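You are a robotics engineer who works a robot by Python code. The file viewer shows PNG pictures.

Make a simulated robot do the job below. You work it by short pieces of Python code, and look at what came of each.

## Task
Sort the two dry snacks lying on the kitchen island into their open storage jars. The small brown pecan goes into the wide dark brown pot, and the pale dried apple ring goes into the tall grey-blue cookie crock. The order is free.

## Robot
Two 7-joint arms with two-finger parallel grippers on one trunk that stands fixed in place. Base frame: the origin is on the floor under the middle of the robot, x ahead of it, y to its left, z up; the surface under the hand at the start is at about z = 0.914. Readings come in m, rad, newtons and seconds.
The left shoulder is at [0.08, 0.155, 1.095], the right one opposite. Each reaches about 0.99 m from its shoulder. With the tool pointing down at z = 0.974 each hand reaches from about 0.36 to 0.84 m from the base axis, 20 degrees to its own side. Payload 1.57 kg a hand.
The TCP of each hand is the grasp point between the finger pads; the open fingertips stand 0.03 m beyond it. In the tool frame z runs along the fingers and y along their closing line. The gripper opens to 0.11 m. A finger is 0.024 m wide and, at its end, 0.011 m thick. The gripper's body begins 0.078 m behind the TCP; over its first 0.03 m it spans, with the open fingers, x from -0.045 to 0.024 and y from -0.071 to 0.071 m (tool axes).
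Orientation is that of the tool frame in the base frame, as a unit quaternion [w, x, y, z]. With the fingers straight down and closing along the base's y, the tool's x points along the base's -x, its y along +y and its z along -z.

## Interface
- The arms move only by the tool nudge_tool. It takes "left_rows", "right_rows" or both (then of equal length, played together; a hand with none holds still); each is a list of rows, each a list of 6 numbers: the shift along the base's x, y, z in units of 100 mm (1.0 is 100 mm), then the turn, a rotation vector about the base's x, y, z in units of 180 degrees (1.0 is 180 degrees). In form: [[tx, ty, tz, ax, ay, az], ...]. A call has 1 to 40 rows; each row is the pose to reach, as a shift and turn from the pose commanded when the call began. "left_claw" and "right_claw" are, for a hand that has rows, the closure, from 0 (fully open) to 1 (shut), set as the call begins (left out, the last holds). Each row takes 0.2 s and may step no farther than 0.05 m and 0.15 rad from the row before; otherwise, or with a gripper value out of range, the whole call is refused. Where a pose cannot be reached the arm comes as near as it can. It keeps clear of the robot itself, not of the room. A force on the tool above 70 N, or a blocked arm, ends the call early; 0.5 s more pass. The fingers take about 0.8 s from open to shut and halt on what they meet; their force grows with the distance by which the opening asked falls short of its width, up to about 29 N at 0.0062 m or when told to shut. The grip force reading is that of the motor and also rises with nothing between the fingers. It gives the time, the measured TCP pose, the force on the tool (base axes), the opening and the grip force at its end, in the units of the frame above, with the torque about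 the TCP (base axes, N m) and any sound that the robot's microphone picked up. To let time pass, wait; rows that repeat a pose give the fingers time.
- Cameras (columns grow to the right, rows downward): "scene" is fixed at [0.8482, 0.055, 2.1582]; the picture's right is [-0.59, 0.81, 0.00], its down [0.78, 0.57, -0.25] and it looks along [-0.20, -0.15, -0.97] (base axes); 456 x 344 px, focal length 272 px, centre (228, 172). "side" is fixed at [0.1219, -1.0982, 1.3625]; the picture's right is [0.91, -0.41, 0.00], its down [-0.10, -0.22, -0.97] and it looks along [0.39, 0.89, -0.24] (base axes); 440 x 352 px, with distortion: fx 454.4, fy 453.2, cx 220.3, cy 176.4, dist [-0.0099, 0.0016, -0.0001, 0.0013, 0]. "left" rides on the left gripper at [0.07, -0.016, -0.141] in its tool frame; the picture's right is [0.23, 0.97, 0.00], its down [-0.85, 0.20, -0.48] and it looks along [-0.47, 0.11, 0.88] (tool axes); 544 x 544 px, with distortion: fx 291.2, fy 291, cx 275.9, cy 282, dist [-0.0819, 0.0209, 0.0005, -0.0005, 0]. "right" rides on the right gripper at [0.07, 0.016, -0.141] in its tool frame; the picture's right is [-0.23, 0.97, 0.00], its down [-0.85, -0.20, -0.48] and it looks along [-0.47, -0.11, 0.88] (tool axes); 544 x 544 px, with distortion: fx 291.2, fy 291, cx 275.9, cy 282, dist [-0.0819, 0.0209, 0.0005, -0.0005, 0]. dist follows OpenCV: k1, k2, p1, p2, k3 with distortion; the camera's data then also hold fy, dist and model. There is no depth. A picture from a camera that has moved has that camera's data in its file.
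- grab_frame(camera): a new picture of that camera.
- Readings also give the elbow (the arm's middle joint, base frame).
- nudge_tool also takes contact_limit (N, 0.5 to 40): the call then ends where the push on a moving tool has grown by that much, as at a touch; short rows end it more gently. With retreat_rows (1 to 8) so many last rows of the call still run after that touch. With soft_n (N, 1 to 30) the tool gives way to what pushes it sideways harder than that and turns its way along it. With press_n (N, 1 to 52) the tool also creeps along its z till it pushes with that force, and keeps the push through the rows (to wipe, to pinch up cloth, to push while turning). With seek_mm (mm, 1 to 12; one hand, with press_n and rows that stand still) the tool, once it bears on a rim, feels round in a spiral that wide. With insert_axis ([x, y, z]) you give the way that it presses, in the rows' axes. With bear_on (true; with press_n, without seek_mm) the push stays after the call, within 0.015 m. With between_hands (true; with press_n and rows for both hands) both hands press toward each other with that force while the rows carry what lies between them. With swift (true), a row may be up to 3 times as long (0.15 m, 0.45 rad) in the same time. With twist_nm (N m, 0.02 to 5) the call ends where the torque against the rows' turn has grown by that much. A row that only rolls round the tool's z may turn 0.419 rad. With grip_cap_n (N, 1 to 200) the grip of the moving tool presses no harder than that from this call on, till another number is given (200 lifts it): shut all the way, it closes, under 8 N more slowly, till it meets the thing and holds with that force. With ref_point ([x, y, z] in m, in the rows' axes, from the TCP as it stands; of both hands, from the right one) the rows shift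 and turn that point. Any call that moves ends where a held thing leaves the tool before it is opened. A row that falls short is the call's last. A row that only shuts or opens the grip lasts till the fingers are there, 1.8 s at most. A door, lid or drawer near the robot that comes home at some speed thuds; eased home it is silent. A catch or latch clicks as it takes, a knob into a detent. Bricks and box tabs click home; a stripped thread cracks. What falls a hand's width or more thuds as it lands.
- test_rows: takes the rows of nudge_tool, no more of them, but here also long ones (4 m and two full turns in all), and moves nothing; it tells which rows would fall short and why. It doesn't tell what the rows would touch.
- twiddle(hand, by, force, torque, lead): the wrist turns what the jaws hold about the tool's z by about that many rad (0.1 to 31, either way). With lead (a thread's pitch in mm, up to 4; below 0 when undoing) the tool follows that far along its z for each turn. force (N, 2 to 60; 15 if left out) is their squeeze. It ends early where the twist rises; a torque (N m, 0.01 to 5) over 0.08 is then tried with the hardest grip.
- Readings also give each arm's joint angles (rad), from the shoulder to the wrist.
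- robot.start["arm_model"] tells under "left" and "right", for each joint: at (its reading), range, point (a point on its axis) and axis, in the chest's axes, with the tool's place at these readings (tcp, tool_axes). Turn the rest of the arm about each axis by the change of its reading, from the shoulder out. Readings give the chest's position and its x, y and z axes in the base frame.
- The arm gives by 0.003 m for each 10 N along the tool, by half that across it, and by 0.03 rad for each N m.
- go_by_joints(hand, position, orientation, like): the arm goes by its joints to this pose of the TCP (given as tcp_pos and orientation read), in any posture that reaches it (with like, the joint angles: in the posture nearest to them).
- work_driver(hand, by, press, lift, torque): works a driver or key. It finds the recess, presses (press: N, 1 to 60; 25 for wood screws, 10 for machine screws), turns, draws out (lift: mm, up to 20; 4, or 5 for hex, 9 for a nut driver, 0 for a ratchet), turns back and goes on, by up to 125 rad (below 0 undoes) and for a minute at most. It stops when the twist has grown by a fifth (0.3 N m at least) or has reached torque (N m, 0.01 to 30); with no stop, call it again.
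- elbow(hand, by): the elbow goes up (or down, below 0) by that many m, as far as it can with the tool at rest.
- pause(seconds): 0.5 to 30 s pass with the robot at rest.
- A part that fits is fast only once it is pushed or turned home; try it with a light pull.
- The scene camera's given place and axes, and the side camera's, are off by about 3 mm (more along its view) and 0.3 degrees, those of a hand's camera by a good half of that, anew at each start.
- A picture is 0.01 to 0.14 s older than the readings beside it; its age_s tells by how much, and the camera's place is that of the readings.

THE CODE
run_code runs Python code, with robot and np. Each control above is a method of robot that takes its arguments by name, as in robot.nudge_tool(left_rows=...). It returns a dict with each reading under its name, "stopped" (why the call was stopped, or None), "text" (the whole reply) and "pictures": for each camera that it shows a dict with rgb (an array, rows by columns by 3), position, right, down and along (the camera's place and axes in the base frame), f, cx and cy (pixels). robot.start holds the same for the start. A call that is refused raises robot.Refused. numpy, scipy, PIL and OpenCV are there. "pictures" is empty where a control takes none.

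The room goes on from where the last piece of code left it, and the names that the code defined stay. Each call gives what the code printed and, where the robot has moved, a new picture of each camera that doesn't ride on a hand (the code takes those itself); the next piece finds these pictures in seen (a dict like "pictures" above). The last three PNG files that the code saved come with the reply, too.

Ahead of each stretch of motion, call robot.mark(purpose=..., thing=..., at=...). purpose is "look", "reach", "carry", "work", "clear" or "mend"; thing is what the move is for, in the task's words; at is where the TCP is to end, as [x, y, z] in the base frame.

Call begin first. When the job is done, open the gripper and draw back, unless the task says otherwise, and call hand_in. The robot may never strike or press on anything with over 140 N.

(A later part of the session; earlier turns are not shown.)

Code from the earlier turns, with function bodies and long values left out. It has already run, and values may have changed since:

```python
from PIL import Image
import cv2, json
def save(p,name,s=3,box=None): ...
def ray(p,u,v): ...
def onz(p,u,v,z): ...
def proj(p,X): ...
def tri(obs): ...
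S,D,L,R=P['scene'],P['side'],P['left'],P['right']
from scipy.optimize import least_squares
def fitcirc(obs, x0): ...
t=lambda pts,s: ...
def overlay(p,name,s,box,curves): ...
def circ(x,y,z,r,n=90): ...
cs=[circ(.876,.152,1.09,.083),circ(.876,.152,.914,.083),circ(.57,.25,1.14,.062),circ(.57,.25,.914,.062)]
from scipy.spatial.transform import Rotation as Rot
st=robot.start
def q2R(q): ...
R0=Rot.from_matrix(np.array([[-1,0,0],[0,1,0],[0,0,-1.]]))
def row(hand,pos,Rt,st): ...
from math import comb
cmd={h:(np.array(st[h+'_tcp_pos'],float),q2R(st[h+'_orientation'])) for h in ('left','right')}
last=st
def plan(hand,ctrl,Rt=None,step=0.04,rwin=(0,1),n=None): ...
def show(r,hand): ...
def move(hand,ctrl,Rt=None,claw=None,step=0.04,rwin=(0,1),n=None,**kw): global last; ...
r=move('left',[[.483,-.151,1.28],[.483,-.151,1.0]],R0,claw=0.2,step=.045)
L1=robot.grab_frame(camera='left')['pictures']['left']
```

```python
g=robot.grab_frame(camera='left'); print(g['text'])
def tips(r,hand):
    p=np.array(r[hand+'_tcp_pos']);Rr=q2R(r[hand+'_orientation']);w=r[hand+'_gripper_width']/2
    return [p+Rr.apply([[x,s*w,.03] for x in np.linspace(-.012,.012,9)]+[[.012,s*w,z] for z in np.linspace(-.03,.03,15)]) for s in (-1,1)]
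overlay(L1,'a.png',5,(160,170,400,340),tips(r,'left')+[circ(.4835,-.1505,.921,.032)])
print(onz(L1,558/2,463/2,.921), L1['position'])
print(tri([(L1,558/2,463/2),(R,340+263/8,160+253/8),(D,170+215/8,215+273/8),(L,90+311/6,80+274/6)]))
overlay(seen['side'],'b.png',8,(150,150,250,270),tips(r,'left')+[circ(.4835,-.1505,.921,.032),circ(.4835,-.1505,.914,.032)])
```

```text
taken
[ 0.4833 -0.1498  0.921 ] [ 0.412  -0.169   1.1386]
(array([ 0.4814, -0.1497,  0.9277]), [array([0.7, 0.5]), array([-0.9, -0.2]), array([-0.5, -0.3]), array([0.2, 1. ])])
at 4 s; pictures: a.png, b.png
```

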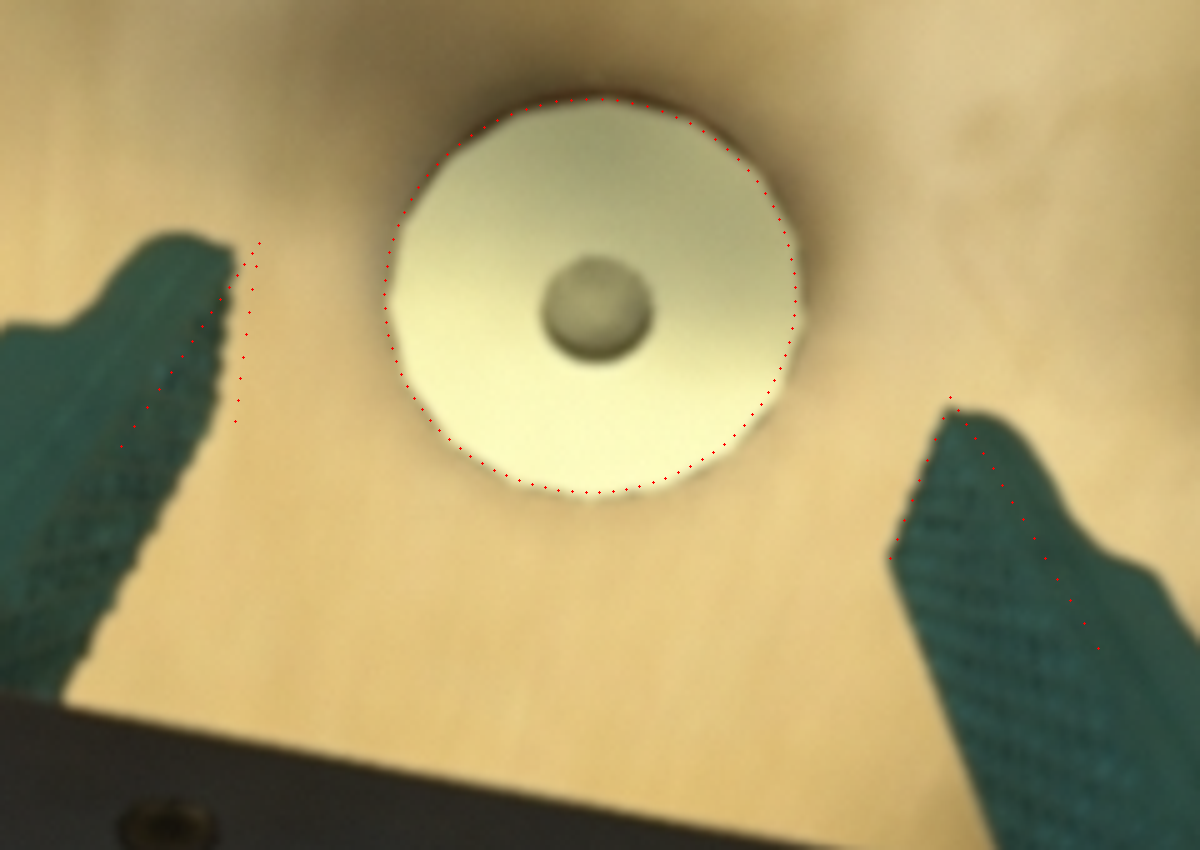

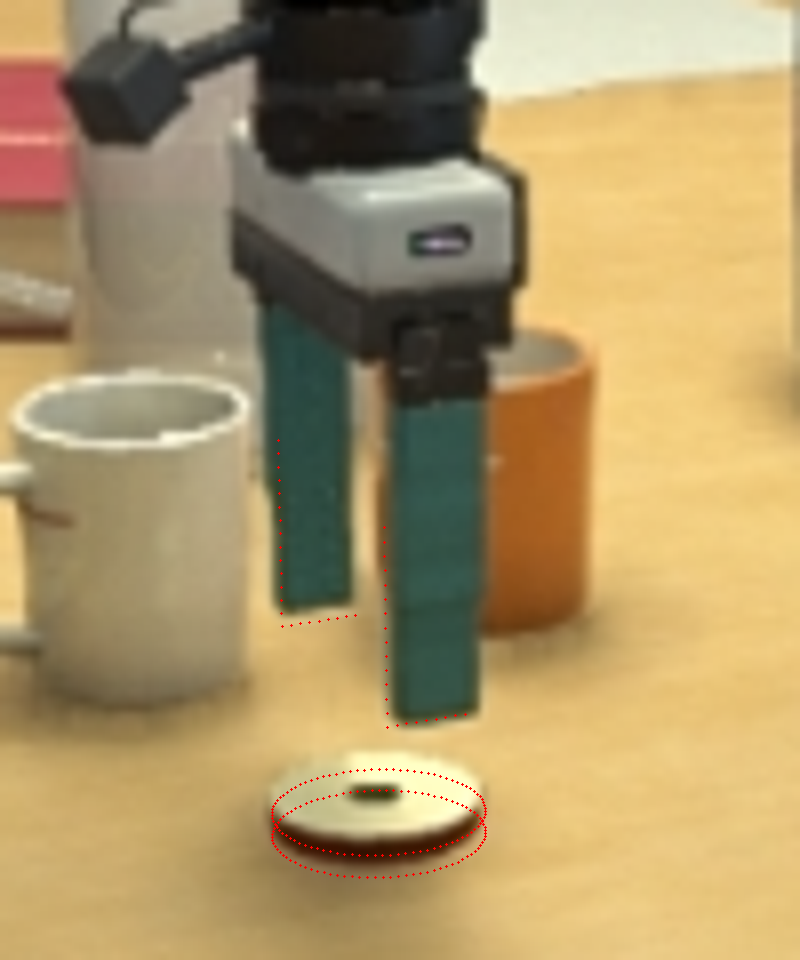

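```python
cmd['left']=(np.array(r['left_tcp_pos']),R0)
robot.mark(purpose='reach',thing='dried apple ring',at=[.4823,-.149,.9445])
r=move('left',[[.4823,-.149,.9445]],step=.012,contact_limit=4)
print(r['text'])
L2=robot.grab_frame(camera='left')['pictures']['left']
overlay(L2,'a.png',4,(140,150,420,360),tips(r,'left'))
D2=robot.grab_frame(camera='side')['pictures']['side']; save(D2,'b.png',10,(160,210,240,275))
```

```text
{'stopped': None, 'time_s': 6.4, 'left_tcp_pos': [0.4831, -0.1469, 0.9458], 'left_orientation': [-0.001, 0.0, 1.0, 0.001], 'left_force': [-0.9, 0.1, -0.6], 'left_gripper_width': 0.0882, 'left_grip_force': 0.0, 'left_elbow': [0.291, 0.053, 1.4113], 'left_joint angles': [-0.623, 0.628, 0.052, 1.843, -0.222, 0.782, 0.834]}
time_s: 6.4
left_tcp_pos: [0.4831, -0.1469, 0.9458]
left_orientation: [-0.001, 0.0, 1.0, 0.001]
left_force: [-0.9, 0.1, -0.6]
left_ft_torque: [0.01, -0.02, 0.01]
left_gripper_width: 0.0882
left_grip_force: 0.0
left_joint angles: [-0.623, 0.628, 0.052, 1.843, -0.222, 0.782, 0.834]
left_elbow: [0.291, 0.053, 1.4113]
right_tcp_pos: [0.3913, -0.334, 1.3964]
right_orientation: [-0.001, 0.001, 1.0, 0.001]
right_force: [0.1, -0.2, 0.5]
right_ft_torque: [0.03, -0.01, 0.01]
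right_gripper_width: 0.1099
right_grip_force: 0.1
right_joint angles: [0.286, -0.059, 0.005, 1.222, -0.164, 1.929, -0.342]
right_elbow: [0.098, -0.2204, 1.4838]
left joints allow a turn about the tool's z of: [4.538, -2.967]
chest position: [0.0828, -0.0005, 1.0956]
chest axes: [[1.0, 0.0, -0.0026], [0.0, 1.0, 0.0011], [0.0026, -0.0011, 1.0]]
at 6 s; pictures: scene, side, a.png, b.png
```

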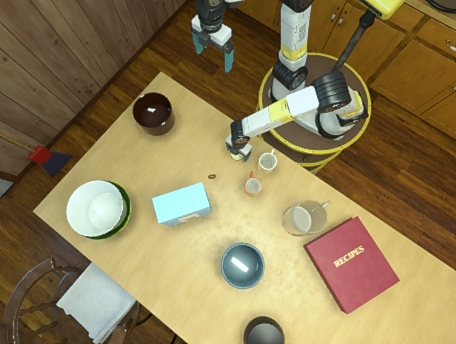

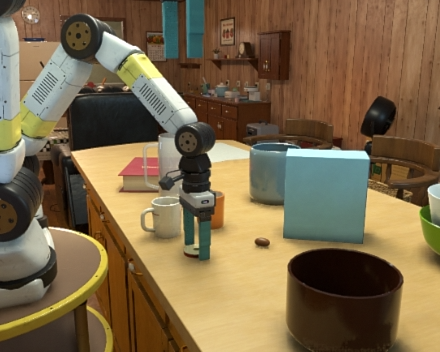

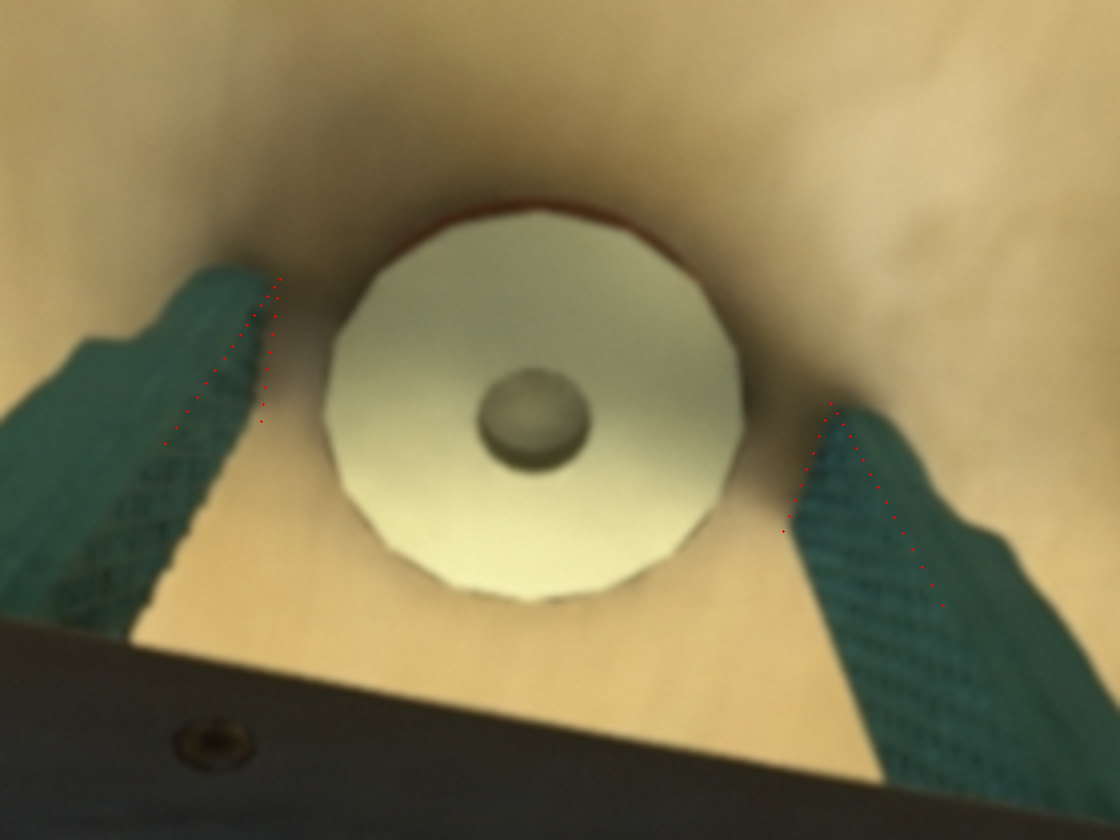

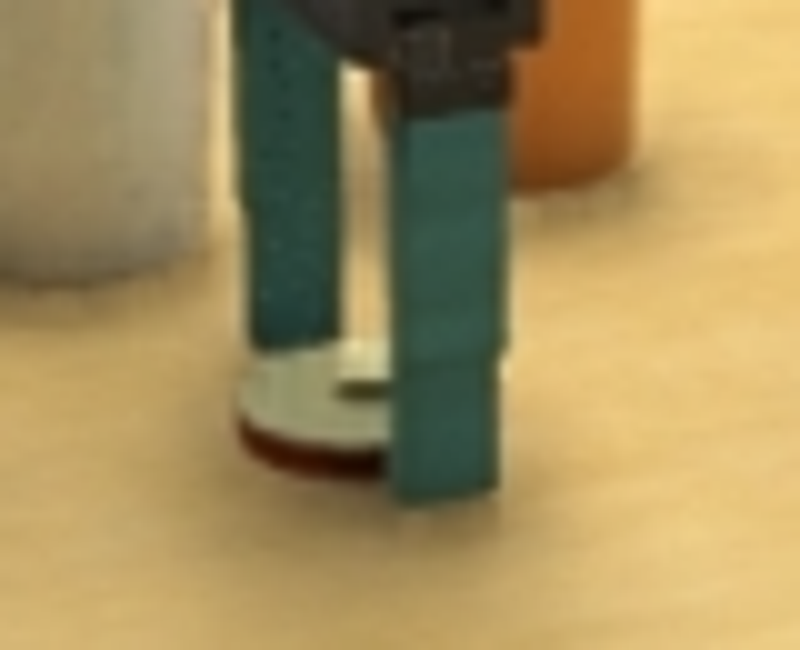

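```python
r=move('left',[cmd['left'][0]+[0,0,-.0015]],claw=1.0,n=2,grip_cap_n=10)
L2=robot.grab_frame(camera='left')['pictures']['left']
save(L2,'a.png',3,(140,150,420,360))
# geometry of the gripper against the crock for the release pose
def hand_pts(w):
    P_=[]
    for x in np.linspace(-.045,.024,8):
        for y in np.linspace(-.071,.071,15):
            for z in np.linspace(-.13,-.078,8): P_.append([x,y,z])
    for s in(-1,1):
        for x in(-.013,.013):
            for z in np.linspace(-.078,.03,25):
                for th in (0,.011 if z>0 else .016): P_.append([x,s*(w/2+th),z])
    return np.array(P_)
def clear_cyl(X,c,ro,ri,top):
    rr=np.hypot(X[:,0]-c[0],X[:,1]-c[1])
    dr=np.maximum(np.maximum(ri-rr,rr-ro),0); dz=np.maximum(X[:,2]-top,0)
    return np.hypot(dr,dz).min()
ringp=circ(0,0,.032,.033)
for tilt in (14,16,18,20):
    Rt=Rot.from_euler('y',-tilt,degrees=True)*R0
    for x in (.86,.87,.88):
        o=[]
        for z in (1.05,1.04,1.03):
            e=np.array([x,.153,z]); X=e+Rt.apply(np.r_[hand_pts(.074),ringp])
            ok='every' in robot.test_rows(left_rows=[row('left',[.5,-.14,1.1],R0,r),row('left',[.8,.153,1.1],Rt,r),row('left',e,Rt,r)])['text']
            o.append((z,round(clear_cyl(X,(.878,.153),.083,.073,1.093),4),ok))
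        print(tilt,x,o)
```

```text
{'stopped': None, 'time_s': 9.2, 'left_tcp_pos': [0.483, -0.1474, 0.9457], 'left_orientation': [-0.001, 0.0, 1.0, 0.001], 'left_force': [-0.9, -0.3, 2.0], 'left_gripper_width': 0.0626, 'left_grip_force': 8.1, 'left_elbow': [0.292, 0.0467, 1.4121], 'left_joint angles': [-0.623, 0.63, 0.052, 1.841, -0.222, 0.782, 0.833]}
14 0.86 [(1.05, np.float64(0.0055), True), (1.04, np.float64(0.004), True), (1.03, np.float64(0.0021), True)]
14 0.87 [(1.05, np.float64(0.0111), False), (1.04, np.float64(0.0096), False), (1.03, np.float64(0.0069), False)]
14 0.88 [(1.05, np.float64(0.0156), False), (1.04, np.float64(0.0145), False), (1.03, np.float64(0.0069), False)]
16 0.86 [(1.05, np.float64(0.0045), True), (1.04, np.float64(0.0024), True), (1.03, np.float64(0.0005), True)]
16 0.87 [(1.05, np.float64(0.01), True), (1.04, np.float64(0.0084), True), (1.03, np.float64(0.0054), True)]
16 0.88 [(1.05, np.float64(0.0148), False), (1.04, np.float64(0.0135), False), (1.03, np.float64(0.0054), False)]
18 0.86 [(1.05, np.float64(0.0031), True), (1.04, np.float64(0.0009), True), (1.03, np.float64(0.0), True)]
18 0.87 [(1.05, np.float64(0.009), True), (1.04, np.float64(0.0073), True), (1.03, np.float64(0.0038), True)]
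18 0.88 [(1.05, np.float64(0.014), True), (1.04, np.float64(0.0126), True), (1.03, np.float64(0.0038), True)]
20 0.86 [(1.05, np.float64(0.0018), True), (1.04, np.float64(0.0), True), (1.03, np.float64(0.0), True)]
20 0.87 [(1.05, np.float64(0.008), True), (1.04, np.float64(0.0061), True), (1.03, np.float64(0.0021), True)]
20 0.88 [(1.05, np.float64(0.0132), True), (1.04, np.float64(0.0114), True), (1.03, np.float64(0.0021), True)]
at 9 s; pictures: scene, side, a.png
```

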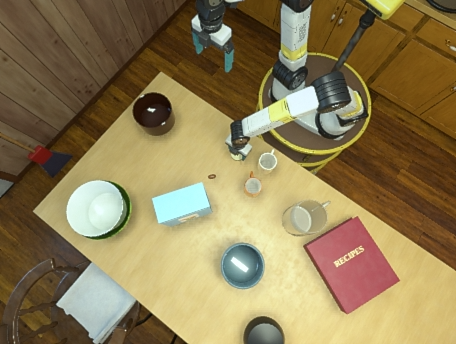

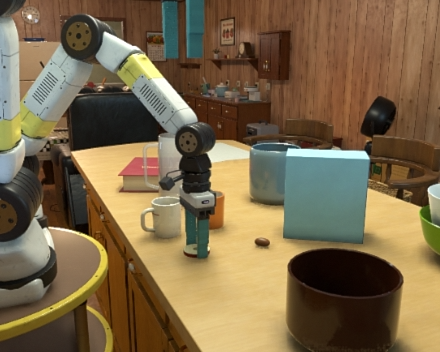

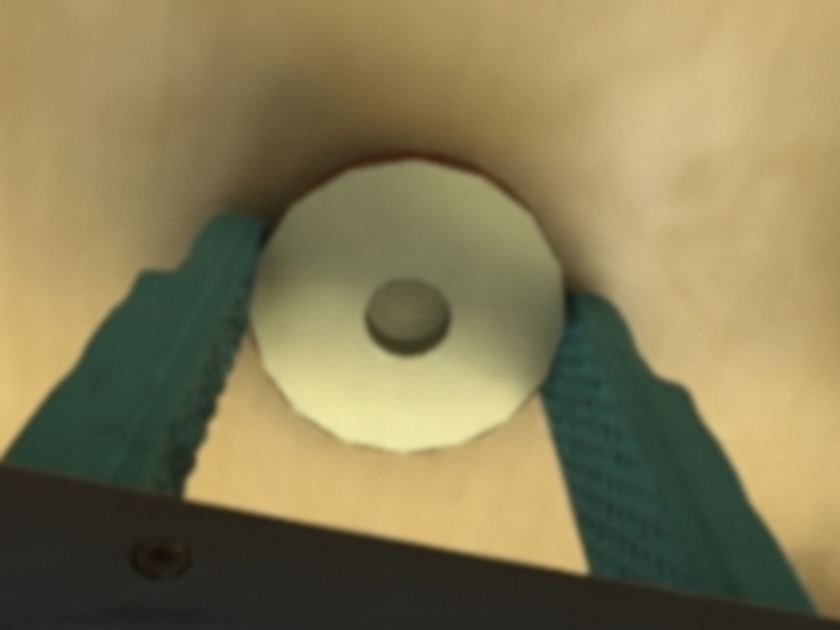

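```python
cmd['left']=(np.array([.4832,-.148,.9450]),R0)
def hand_full(w,hand):
    X=[hand_pts(w)]
    cy=-.016 if hand=='left' else .016
    X.append(np.array([[.07+a,cy+b,-.15+c] for a in(-.025,0,.03) for b in(-.025,0,.025) for c in(-.025,0,.025)]))
    for z in np.linspace(-.28,-.13,10): X.append(circ(0,0,z,.045 if z>-.2 else .055,24))
    return np.vstack(X)
bc=np.array([.7250,-.152]); bu=np.array([.823,-.567]); bv=np.array([.567,.823])
def clear_box(X):
    a=(X[:,:2]-bc)@bu; b=(X[:,:2]-bc)@bv
    return np.sqrt(np.maximum(np.maximum(-a,a-.2),0)**2+np.maximum(np.maximum(-b,b-.098),0)**2+np.maximum(X[:,2]-1.138,0)**2).min()
cyls=dict(wmug=((.453,-.006),.041,0,1.012),omug=((.582,.006),.041,0,1.012),jug=((.582,.25),.066,0,1.143),crock=((.878,.153),.083,.073,1.093),pot=((.58,-.562),.091,.083,1.035))
def check(hand,ctrl,Rt,w,rwin=(0,1),extra=None,step=.04):
    rows,pts,Rt=plan(hand,ctrl,Rt,step,rwin); H=hand_full(w,hand)
    if extra is not None: H=np.r_[H,extra]
    print(len(rows),robot.test_rows(**{hand+'_rows':rows})['text'])
    rows,pts,Rt=plan(hand,ctrl,Rt,step,rwin,n=80)
    out={}
    for rw,p in zip(rows,pts[1:]):
        X=p+(Rot.from_rotvec(np.array(rw[3:])*np.pi)*cmd[hand][1]).apply(H)
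        d={k:clear_cyl(X,*v) for k,v in cyls.items()}; d['box']=clear_box(X)
        for k in d: out[k]=round(float(min(out.get(k,9),d[k])),3)
    print(out)
Rc=Rot.from_euler('y',-20,degrees=True)*R0
path=[[.483,-.15,1.17],[.52,-.1,1.22],[.79,.14,1.21],[.843,.153,1.152]]
check('left',path,Rc,.064,rwin=(.2,.9),extra=ringp)
```

```text
21 every row is in reach
{'wmug': 0.034, 'omug': 0.06, 'jug': 0.126, 'crock': 0.025, 'pot': 0.256, 'box': 0.104}
at 9 s; pictures: scene, side
```

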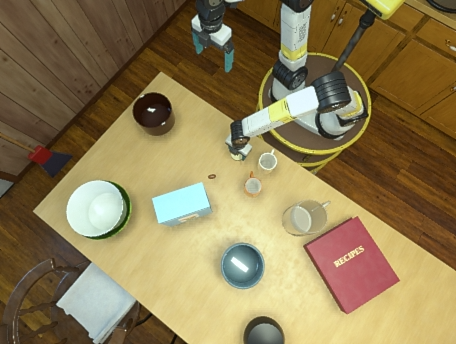

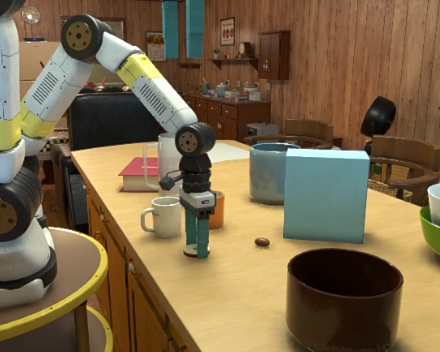

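```python
robot.mark(purpose='carry',thing='dried apple ring',at=[.88,.153,1.04])
r=move('left',path,Rc,rwin=(.2,.9))
L3=robot.grab_frame(camera='left')['pictures']['left']
overlay(L3,'a.png',2,(0,0,544,544),[circ(.878,.153,1.093,.083),circ(.878,.153,1.093,.073),circ(.878,.153,.924,.06)])
D3=robot.grab_frame(camera='side')['pictures']['side']; save(D3,'b.png',4,(0,20,330,250))
S3=robot.grab_frame(camera='scene')['pictures']['scene']; save(S3,'c.png',5,(180,90,400,310))
```

```text
{'stopped': None, 'time_s': 14.4, 'left_tcp_pos': [0.841, 0.1556, 1.1528], 'left_orientation': [0.175, 0.0, 0.985, -0.001], 'left_force': [-0.5, 0.9, -0.8], 'left_gripper_width': 0.0626, 'left_grip_force': 8.4, 'left_elbow': [0.4126, 0.1667, 1.3062], 'left_joint angles': [-0.068, 0.909, -0.012, 0.555, -0.164, 1.332, 0.045]}
at 14 s; pictures: scene, side, a.png, b.png, c.png
```

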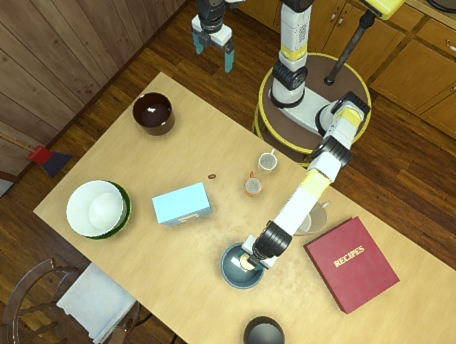

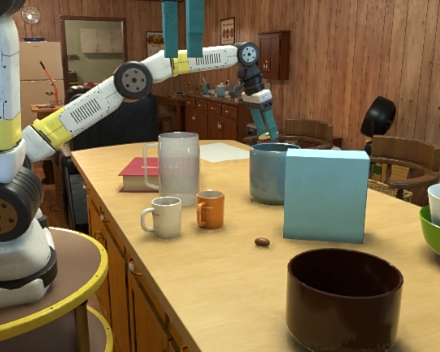

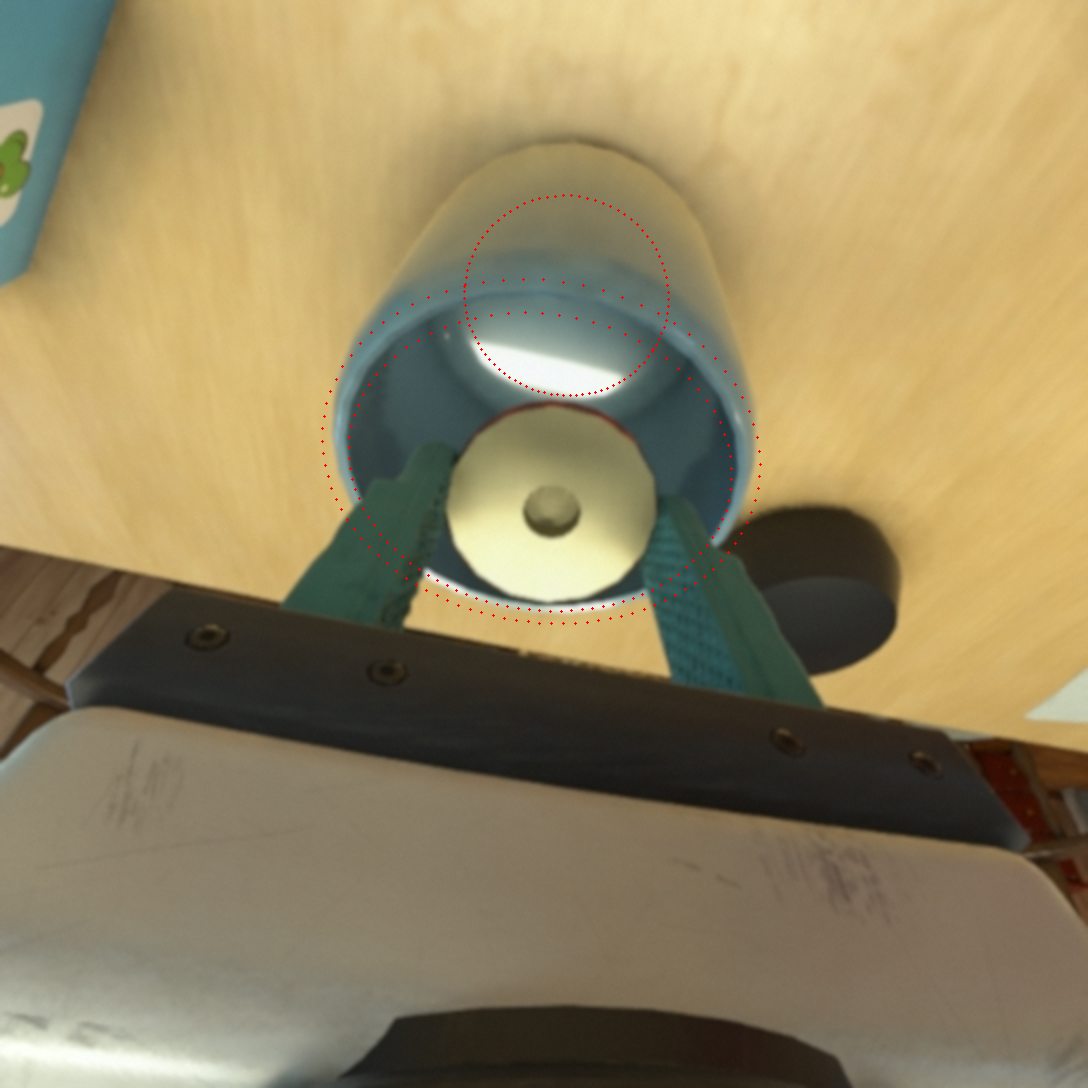

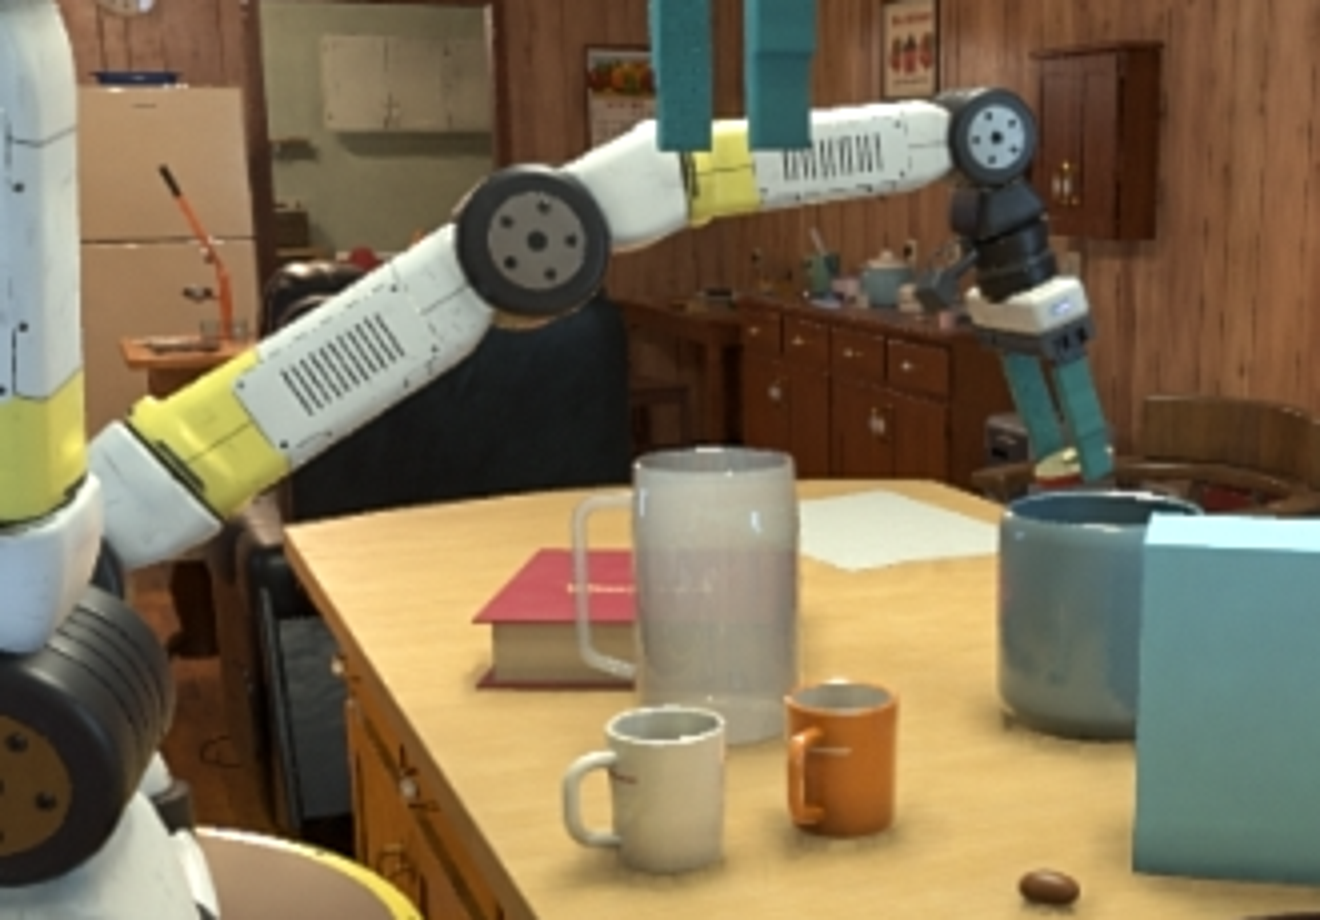

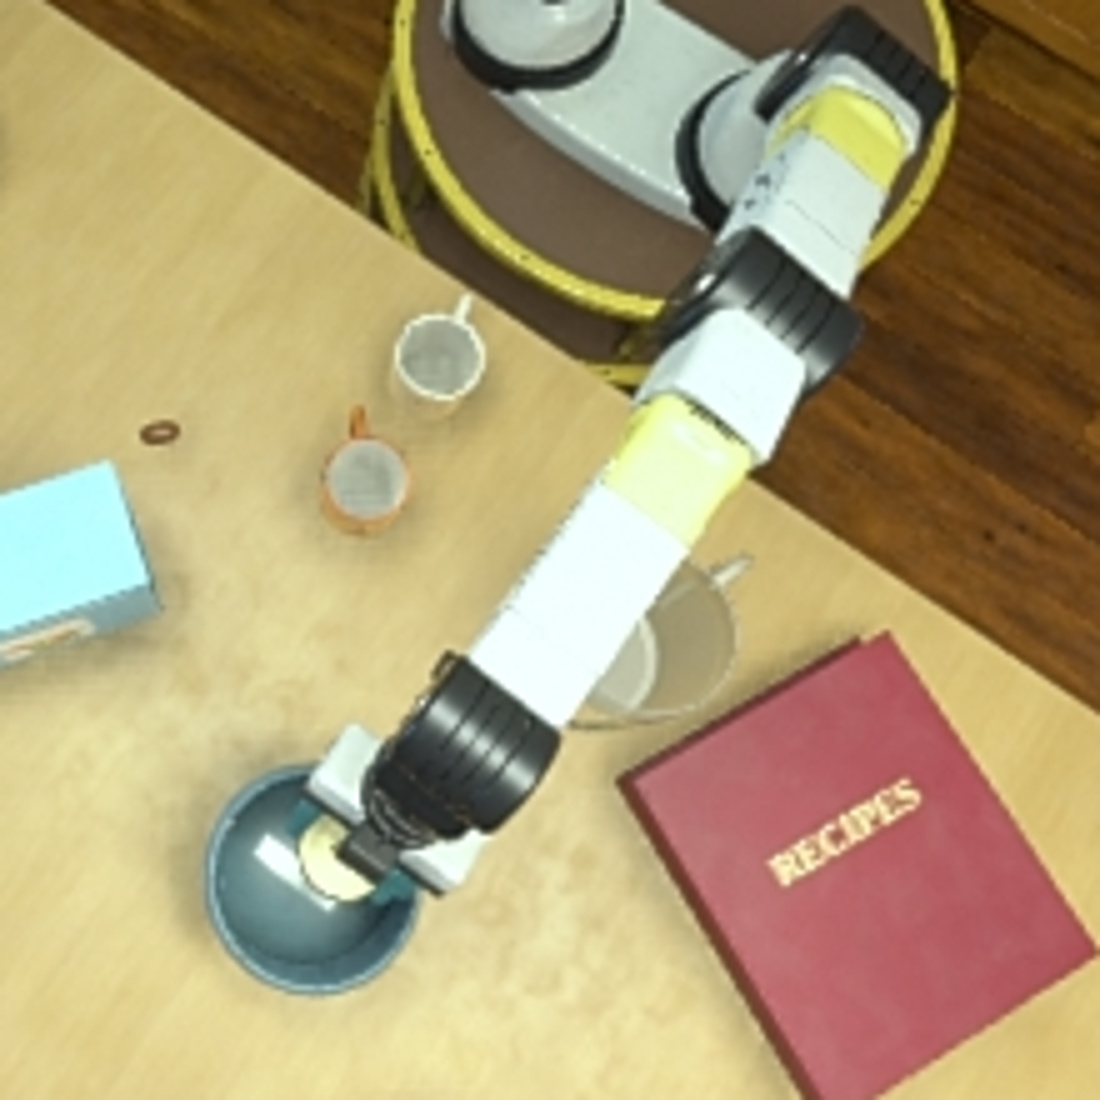

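```python
def circfit(p,pts,z):
    X=np.array([onz(p,u,v,z) for u,v in pts])
    s=np.linalg.lstsq(np.c_[2*X[:,:2],np.ones(len(X))],(X[:,:2]**2).sum(1),rcond=None)[0]
    return s[:2],np.sqrt(s[2]+s[:2]@s[:2])
pts=t([(347,430),(535,293),(737,460),(560,606),(430,572),(400,332),(680,345)],2)
for z in (1.085,1.09,1.095): print(z,circfit(L3,pts,z))
print(fitcirc([(L3,pts),(D,[(130+a/6,110+b/6) for a,b in [(738,228),(870,205),(880,247)]])],[.875,.153,1.09,.075]))
overlay(D3,'b.png',8,(225,70,325,170),tips(r,'left')+[np.array(r['left_tcp_pos'])+Rc.apply([[x,y,-.078] for x in(-.045,.024) for y in np.linspace(-.071,.071,12)])])
cyls['crock']=((.874,.153),.082,.074,1.093)
for e in ([.88,.152,1.04],[.882,.152,1.036]):
    check('left',[e],Rot.from_euler('y',-18,degrees=True)*R0,.074,extra=ringp)
    check('left',[e],Rc,.074,extra=ringp)
```

```text
1.085 (array([0.8798, 0.153 ]), np.float64(0.07735000123542088))
1.09 (array([0.8755, 0.1526]), np.float64(0.0751649729519331))
1.095 (array([0.8712, 0.1523]), np.float64(0.07297994466844751))
(array([0.8735, 0.1526, 1.0919, 0.0741]), array([0.7, 0.1, 0.9, 0.4, 0.8, 0.5, 0.7, 0.6, 0. , 1.4]))
4 every row is in reach
{'wmug': 0.298, 'omug': 0.193, 'jug': 0.11, 'crock': 0.014, 'pot': 0.604, 'box': 0.157}
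4 every row is in reach
{'wmug': 0.294, 'omug': 0.188, 'jug': 0.107, 'crock': 0.012, 'pot': 0.603, 'box': 0.156}
4 every row is in reach
{'wmug': 0.298, 'omug': 0.192, 'jug': 0.11, 'crock': 0.01, 'pot': 0.605, 'box': 0.157}
4 every row is in reach
{'wmug': 0.294, 'omug': 0.187, 'jug': 0.107, 'crock': 0.008, 'pot': 0.603, 'box': 0.156}
at 14 s; pictures: scene, side, b.png
```

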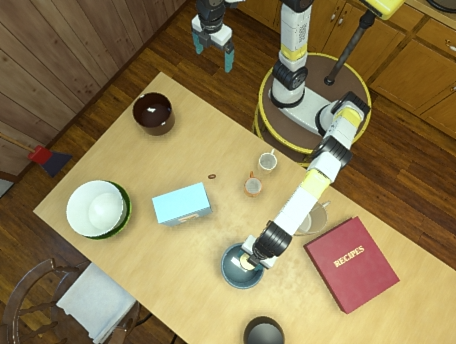

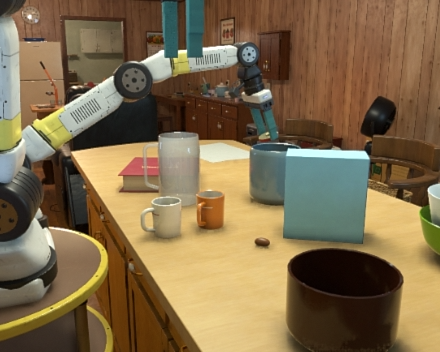

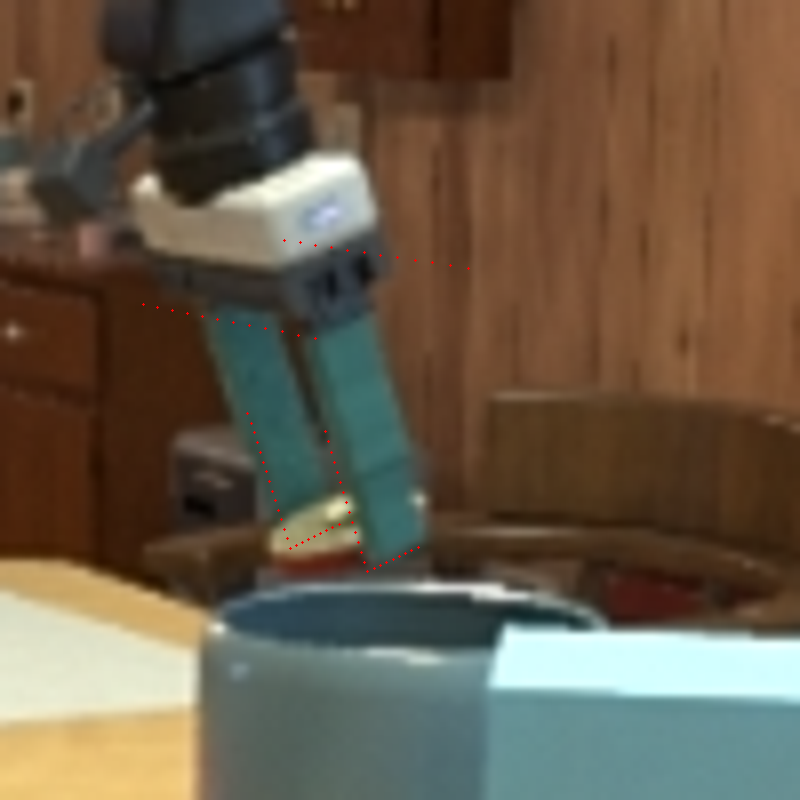

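```python
Rc2=Rot.from_euler('y',-18,degrees=True)*R0
robot.mark(purpose='carry',thing='dried apple ring',at=[.881,.152,1.035])
r=move('left',[[.881,.1515,1.035]],Rc2,step=.02)
L4=robot.grab_frame(camera='left')['pictures']['left']; save(L4,'a.png',1.5)
D4=robot.grab_frame(camera='side')['pictures']['side']; save(D4,'b.png',4,(0,20,330,250))
```

```text
{'stopped': None, 'time_s': 17.1, 'left_tcp_pos': [0.88, 0.1526, 1.0365], 'left_orientation': [0.16, 0.0, 0.987, -0.002], 'left_force': [0.1, -0.1, 0.4], 'left_gripper_width': 0.0626, 'left_grip_force': 8.6, 'left_elbow': [0.4528, 0.1607, 1.2222], 'left_joint angles': [-0.042, 1.14, -0.012, 0.415, -0.155, 1.267, 0.037]}
at 17 s; pictures: scene, side, a.png, b.png
```

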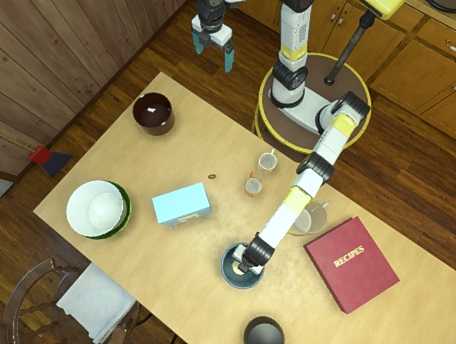

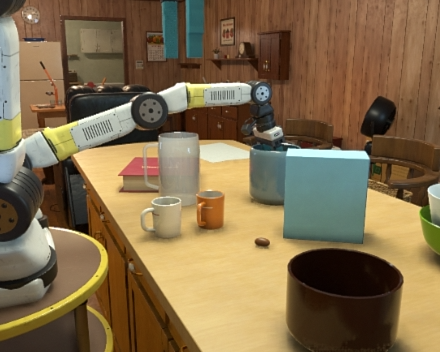

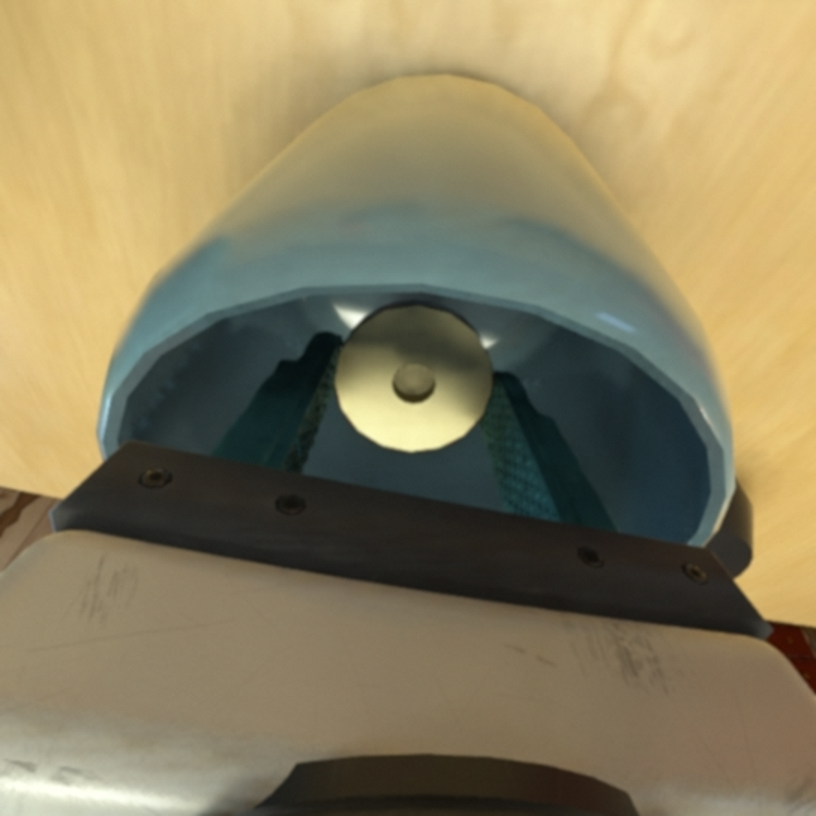

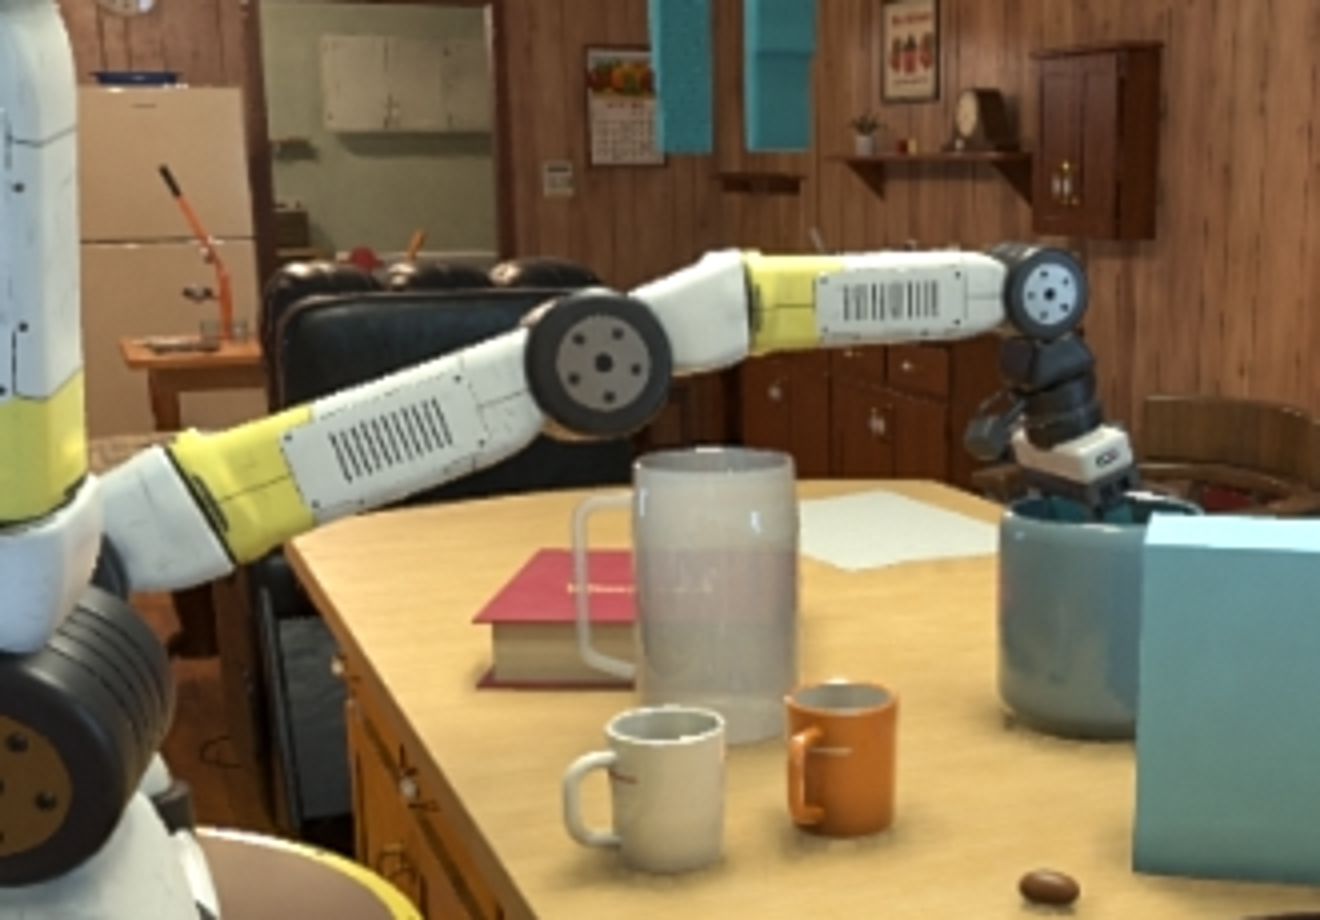

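```python
robot.mark(purpose='clear',thing='dried apple ring',at=[.64,.153,1.29])
r=robot.nudge_tool(left_rows=[[0,0,0,0,0,0]],left_claw=0.34); show(r,'left'); print([l for l in r['text'].split('\n') if not l.startswith(('left','right','chest'))])
L5=robot.grab_frame(camera='left')['pictures']['left']; save(L5,'a.png',1.5)
out=[[.845,.1525,1.15],[.83,.153,1.24],[.64,.153,1.29]]
check('left',out,Rc,.073,rwin=(0,.3))
```

```text
{'stopped': None, 'time_s': 18.1, 'left_tcp_pos': [0.8808, 0.1521, 1.0368], 'left_orientation': [0.157, 0.001, 0.988, 0.001], 'left_force': [1.0, 0.4, -0.1], 'left_gripper_width': 0.0726, 'left_grip_force': 0.0, 'left_elbow': [0.4551, 0.16, 1.2165], 'left_joint angles': [-0.045, 1.171, -0.014, 0.351, -0.159, 1.307, 0.031]}
['time_s: 18.1']
12 every row is in reach
{'wmug': 0.297, 'omug': 0.191, 'jug': 0.11, 'crock': 0.011, 'pot': 0.604, 'box': 0.157}
at 18 s; pictures: scene, side, a.png
```

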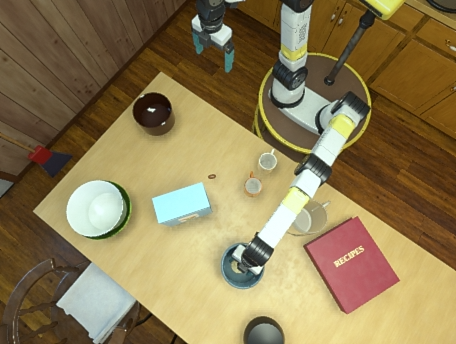

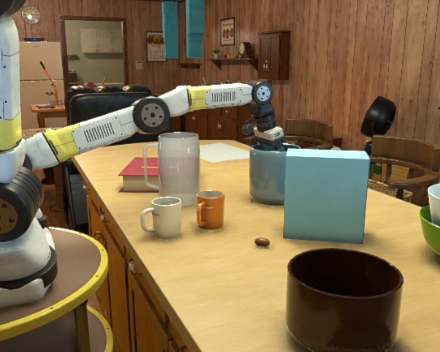

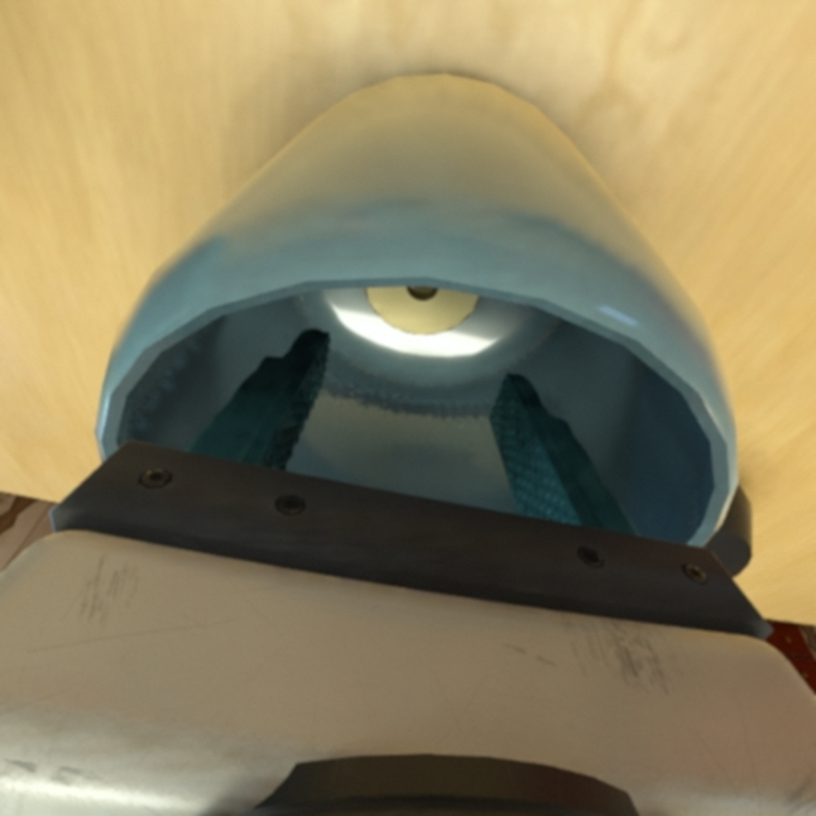

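```python
r=move('left',out,Rc,rwin=(0,.3))
cmd['right']=((np.array(r['right_tcp_pos'])+np.array(st['right_tcp_pos']))/2,R0)
print(tri([(L,90+206/6,80+790/6),(R,340+212/8,160+829/8),(D,170+739/8,215+216/8)]))
print('axis R',onz(R,340+173/8,160+880/8,.925),onz(R,340+251/8,160+779/8,.925))
pc=np.array([.6445,-.179,.925])
for yaw in (-49,-40):
  for tx,ty in [(0,0),(0,15),(8,0),(8,10),(10,10),(12,0),(6,15)]:
    Ry=Rot.from_euler('z',yaw,degrees=True)
    Rt=Ry*Rot.from_euler('x',tx,degrees=True)*Rot.from_euler('y',-ty,degrees=True)*R0
    e=pc-Rt.apply([0,0,.022]); X=e+Rt.apply(hand_full(.04,'right'))
    print(yaw,tx,ty,round(clear_box(X),3),round(X[:,2].min(),4),Rt.apply([0,0,1]))
```

```text
{'stopped': None, 'time_s': 21.5, 'left_tcp_pos': [0.6414, 0.1555, 1.291], 'left_orientation': [0.174, 0.0, 0.985, 0.0], 'left_force': [0.3, 0.2, 0.7], 'left_gripper_width': 0.0726, 'left_grip_force': 0.0, 'left_elbow': [0.211, 0.1942, 1.4638], 'left_joint angles': [-0.164, 0.241, -0.03, 1.302, -0.199, 1.271, 0.134]}
(array([ 0.6436, -0.1782,  0.9294]), [array([0.4, 1. ]), array([-0.9,  0. ]), array([-0.7, -0.2])])
axis R [ 0.6604 -0.188   0.925 ] [ 0.6328 -0.1627  0.925 ]
-49 0 0 0.008 0.917 [ 0.  0. -1.]
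-49 0 15 0.017 0.9139 [ 0.1698 -0.1953 -0.9659]
-49 8 0 0.022 0.9128 [ 0.105   0.0913 -0.9903]
-49 8 10 0.024 0.9106 [ 0.2174 -0.0411 -0.9752]
-49 10 10 0.028 0.9096 [ 0.243  -0.0189 -0.9698]
-49 12 0 0.03 0.9107 [ 0.1569  0.1364 -0.9781]
-49 6 15 0.024 0.9107 [ 0.246  -0.1291 -0.9606]
-40 0 0 0.001 0.917 [ 0.  0. -1.]
-40 0 15 0.027 0.9139 [ 0.1983 -0.1664 -0.9659]
-40 8 0 0.016 0.9128 [ 0.0895  0.1066 -0.9903]
-40 8 10 0.024 0.9106 [ 0.2211 -0.0066 -0.9752]
-40 10 10 0.027 0.9096 [ 0.2429  0.0194 -0.9698]
-40 12 0 0.024 0.9107 [ 0.1336  0.1593 -0.9781]
-40 6 15 0.03 0.9107 [ 0.2632 -0.089  -0.9606]
at 22 s; pictures: scene, side
```

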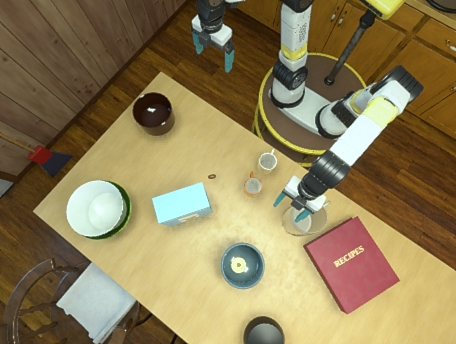

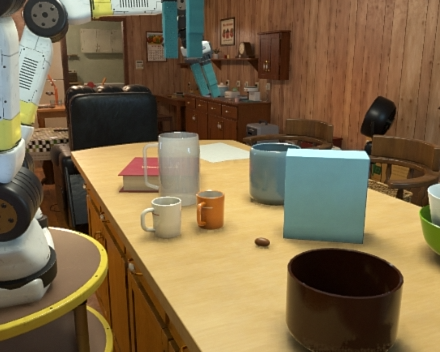

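```python
def Rp(yaw): return Rot.from_euler('z',yaw,degrees=True)*Rot.from_euler('x',7,degrees=True)*R0
Rg=Rp(-46); pc=np.array([.6445,-.1785,.926])
eg=pc-Rg.apply([0,0,.024]); pre=eg-Rg.apply([0,0,.05])
path=[eg-Rg.apply([0,0,.31])+[-.015,-.01,0],pre]
check('right',path,Rg,.04,rwin=(0,.6),step=.045)
robot.mark(purpose='reach',thing='pecan',at=eg.tolist())
r=move('right',path,Rg,claw=0.62,step=.045,rwin=(0,.6))
R1=robot.grab_frame(camera='right')['pictures']['right']
overlay(R1,'a.png',2,(0,0,544,544),tips(r,'right')+[pc])
overlay(R1,'c.png',7,(200,160,350,310),tips(r,'right')+[pc])
D4=robot.grab_frame(camera='side')['pictures']['side']; overlay(D4,'b.png',6,(180,90,330,260),tips(r,'right')+[pc])
```

```text
15 every row is in reach
{'wmug': 0.161, 'omug': 0.131, 'jug': 0.279, 'crock': 0.266, 'pot': 0.203, 'box': 0.024}
{'stopped': None, 'time_s': 25.5, 'right_tcp_pos': [0.6385, -0.1847, 0.9995], 'right_orientation': [0.023, 0.391, 0.918, 0.055], 'right_force': [0.3, -0.2, 0.8], 'right_gripper_width': 0.0421, 'right_grip_force': 0.1, 'right_elbow': [0.3087, -0.2253, 1.4066], 'right_joint angles': [0.082, 0.517, 0.047, 1.667, -0.124, 0.869, 0.833]}
at 26 s; pictures: scene, side, a.png, c.png, b.png
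```

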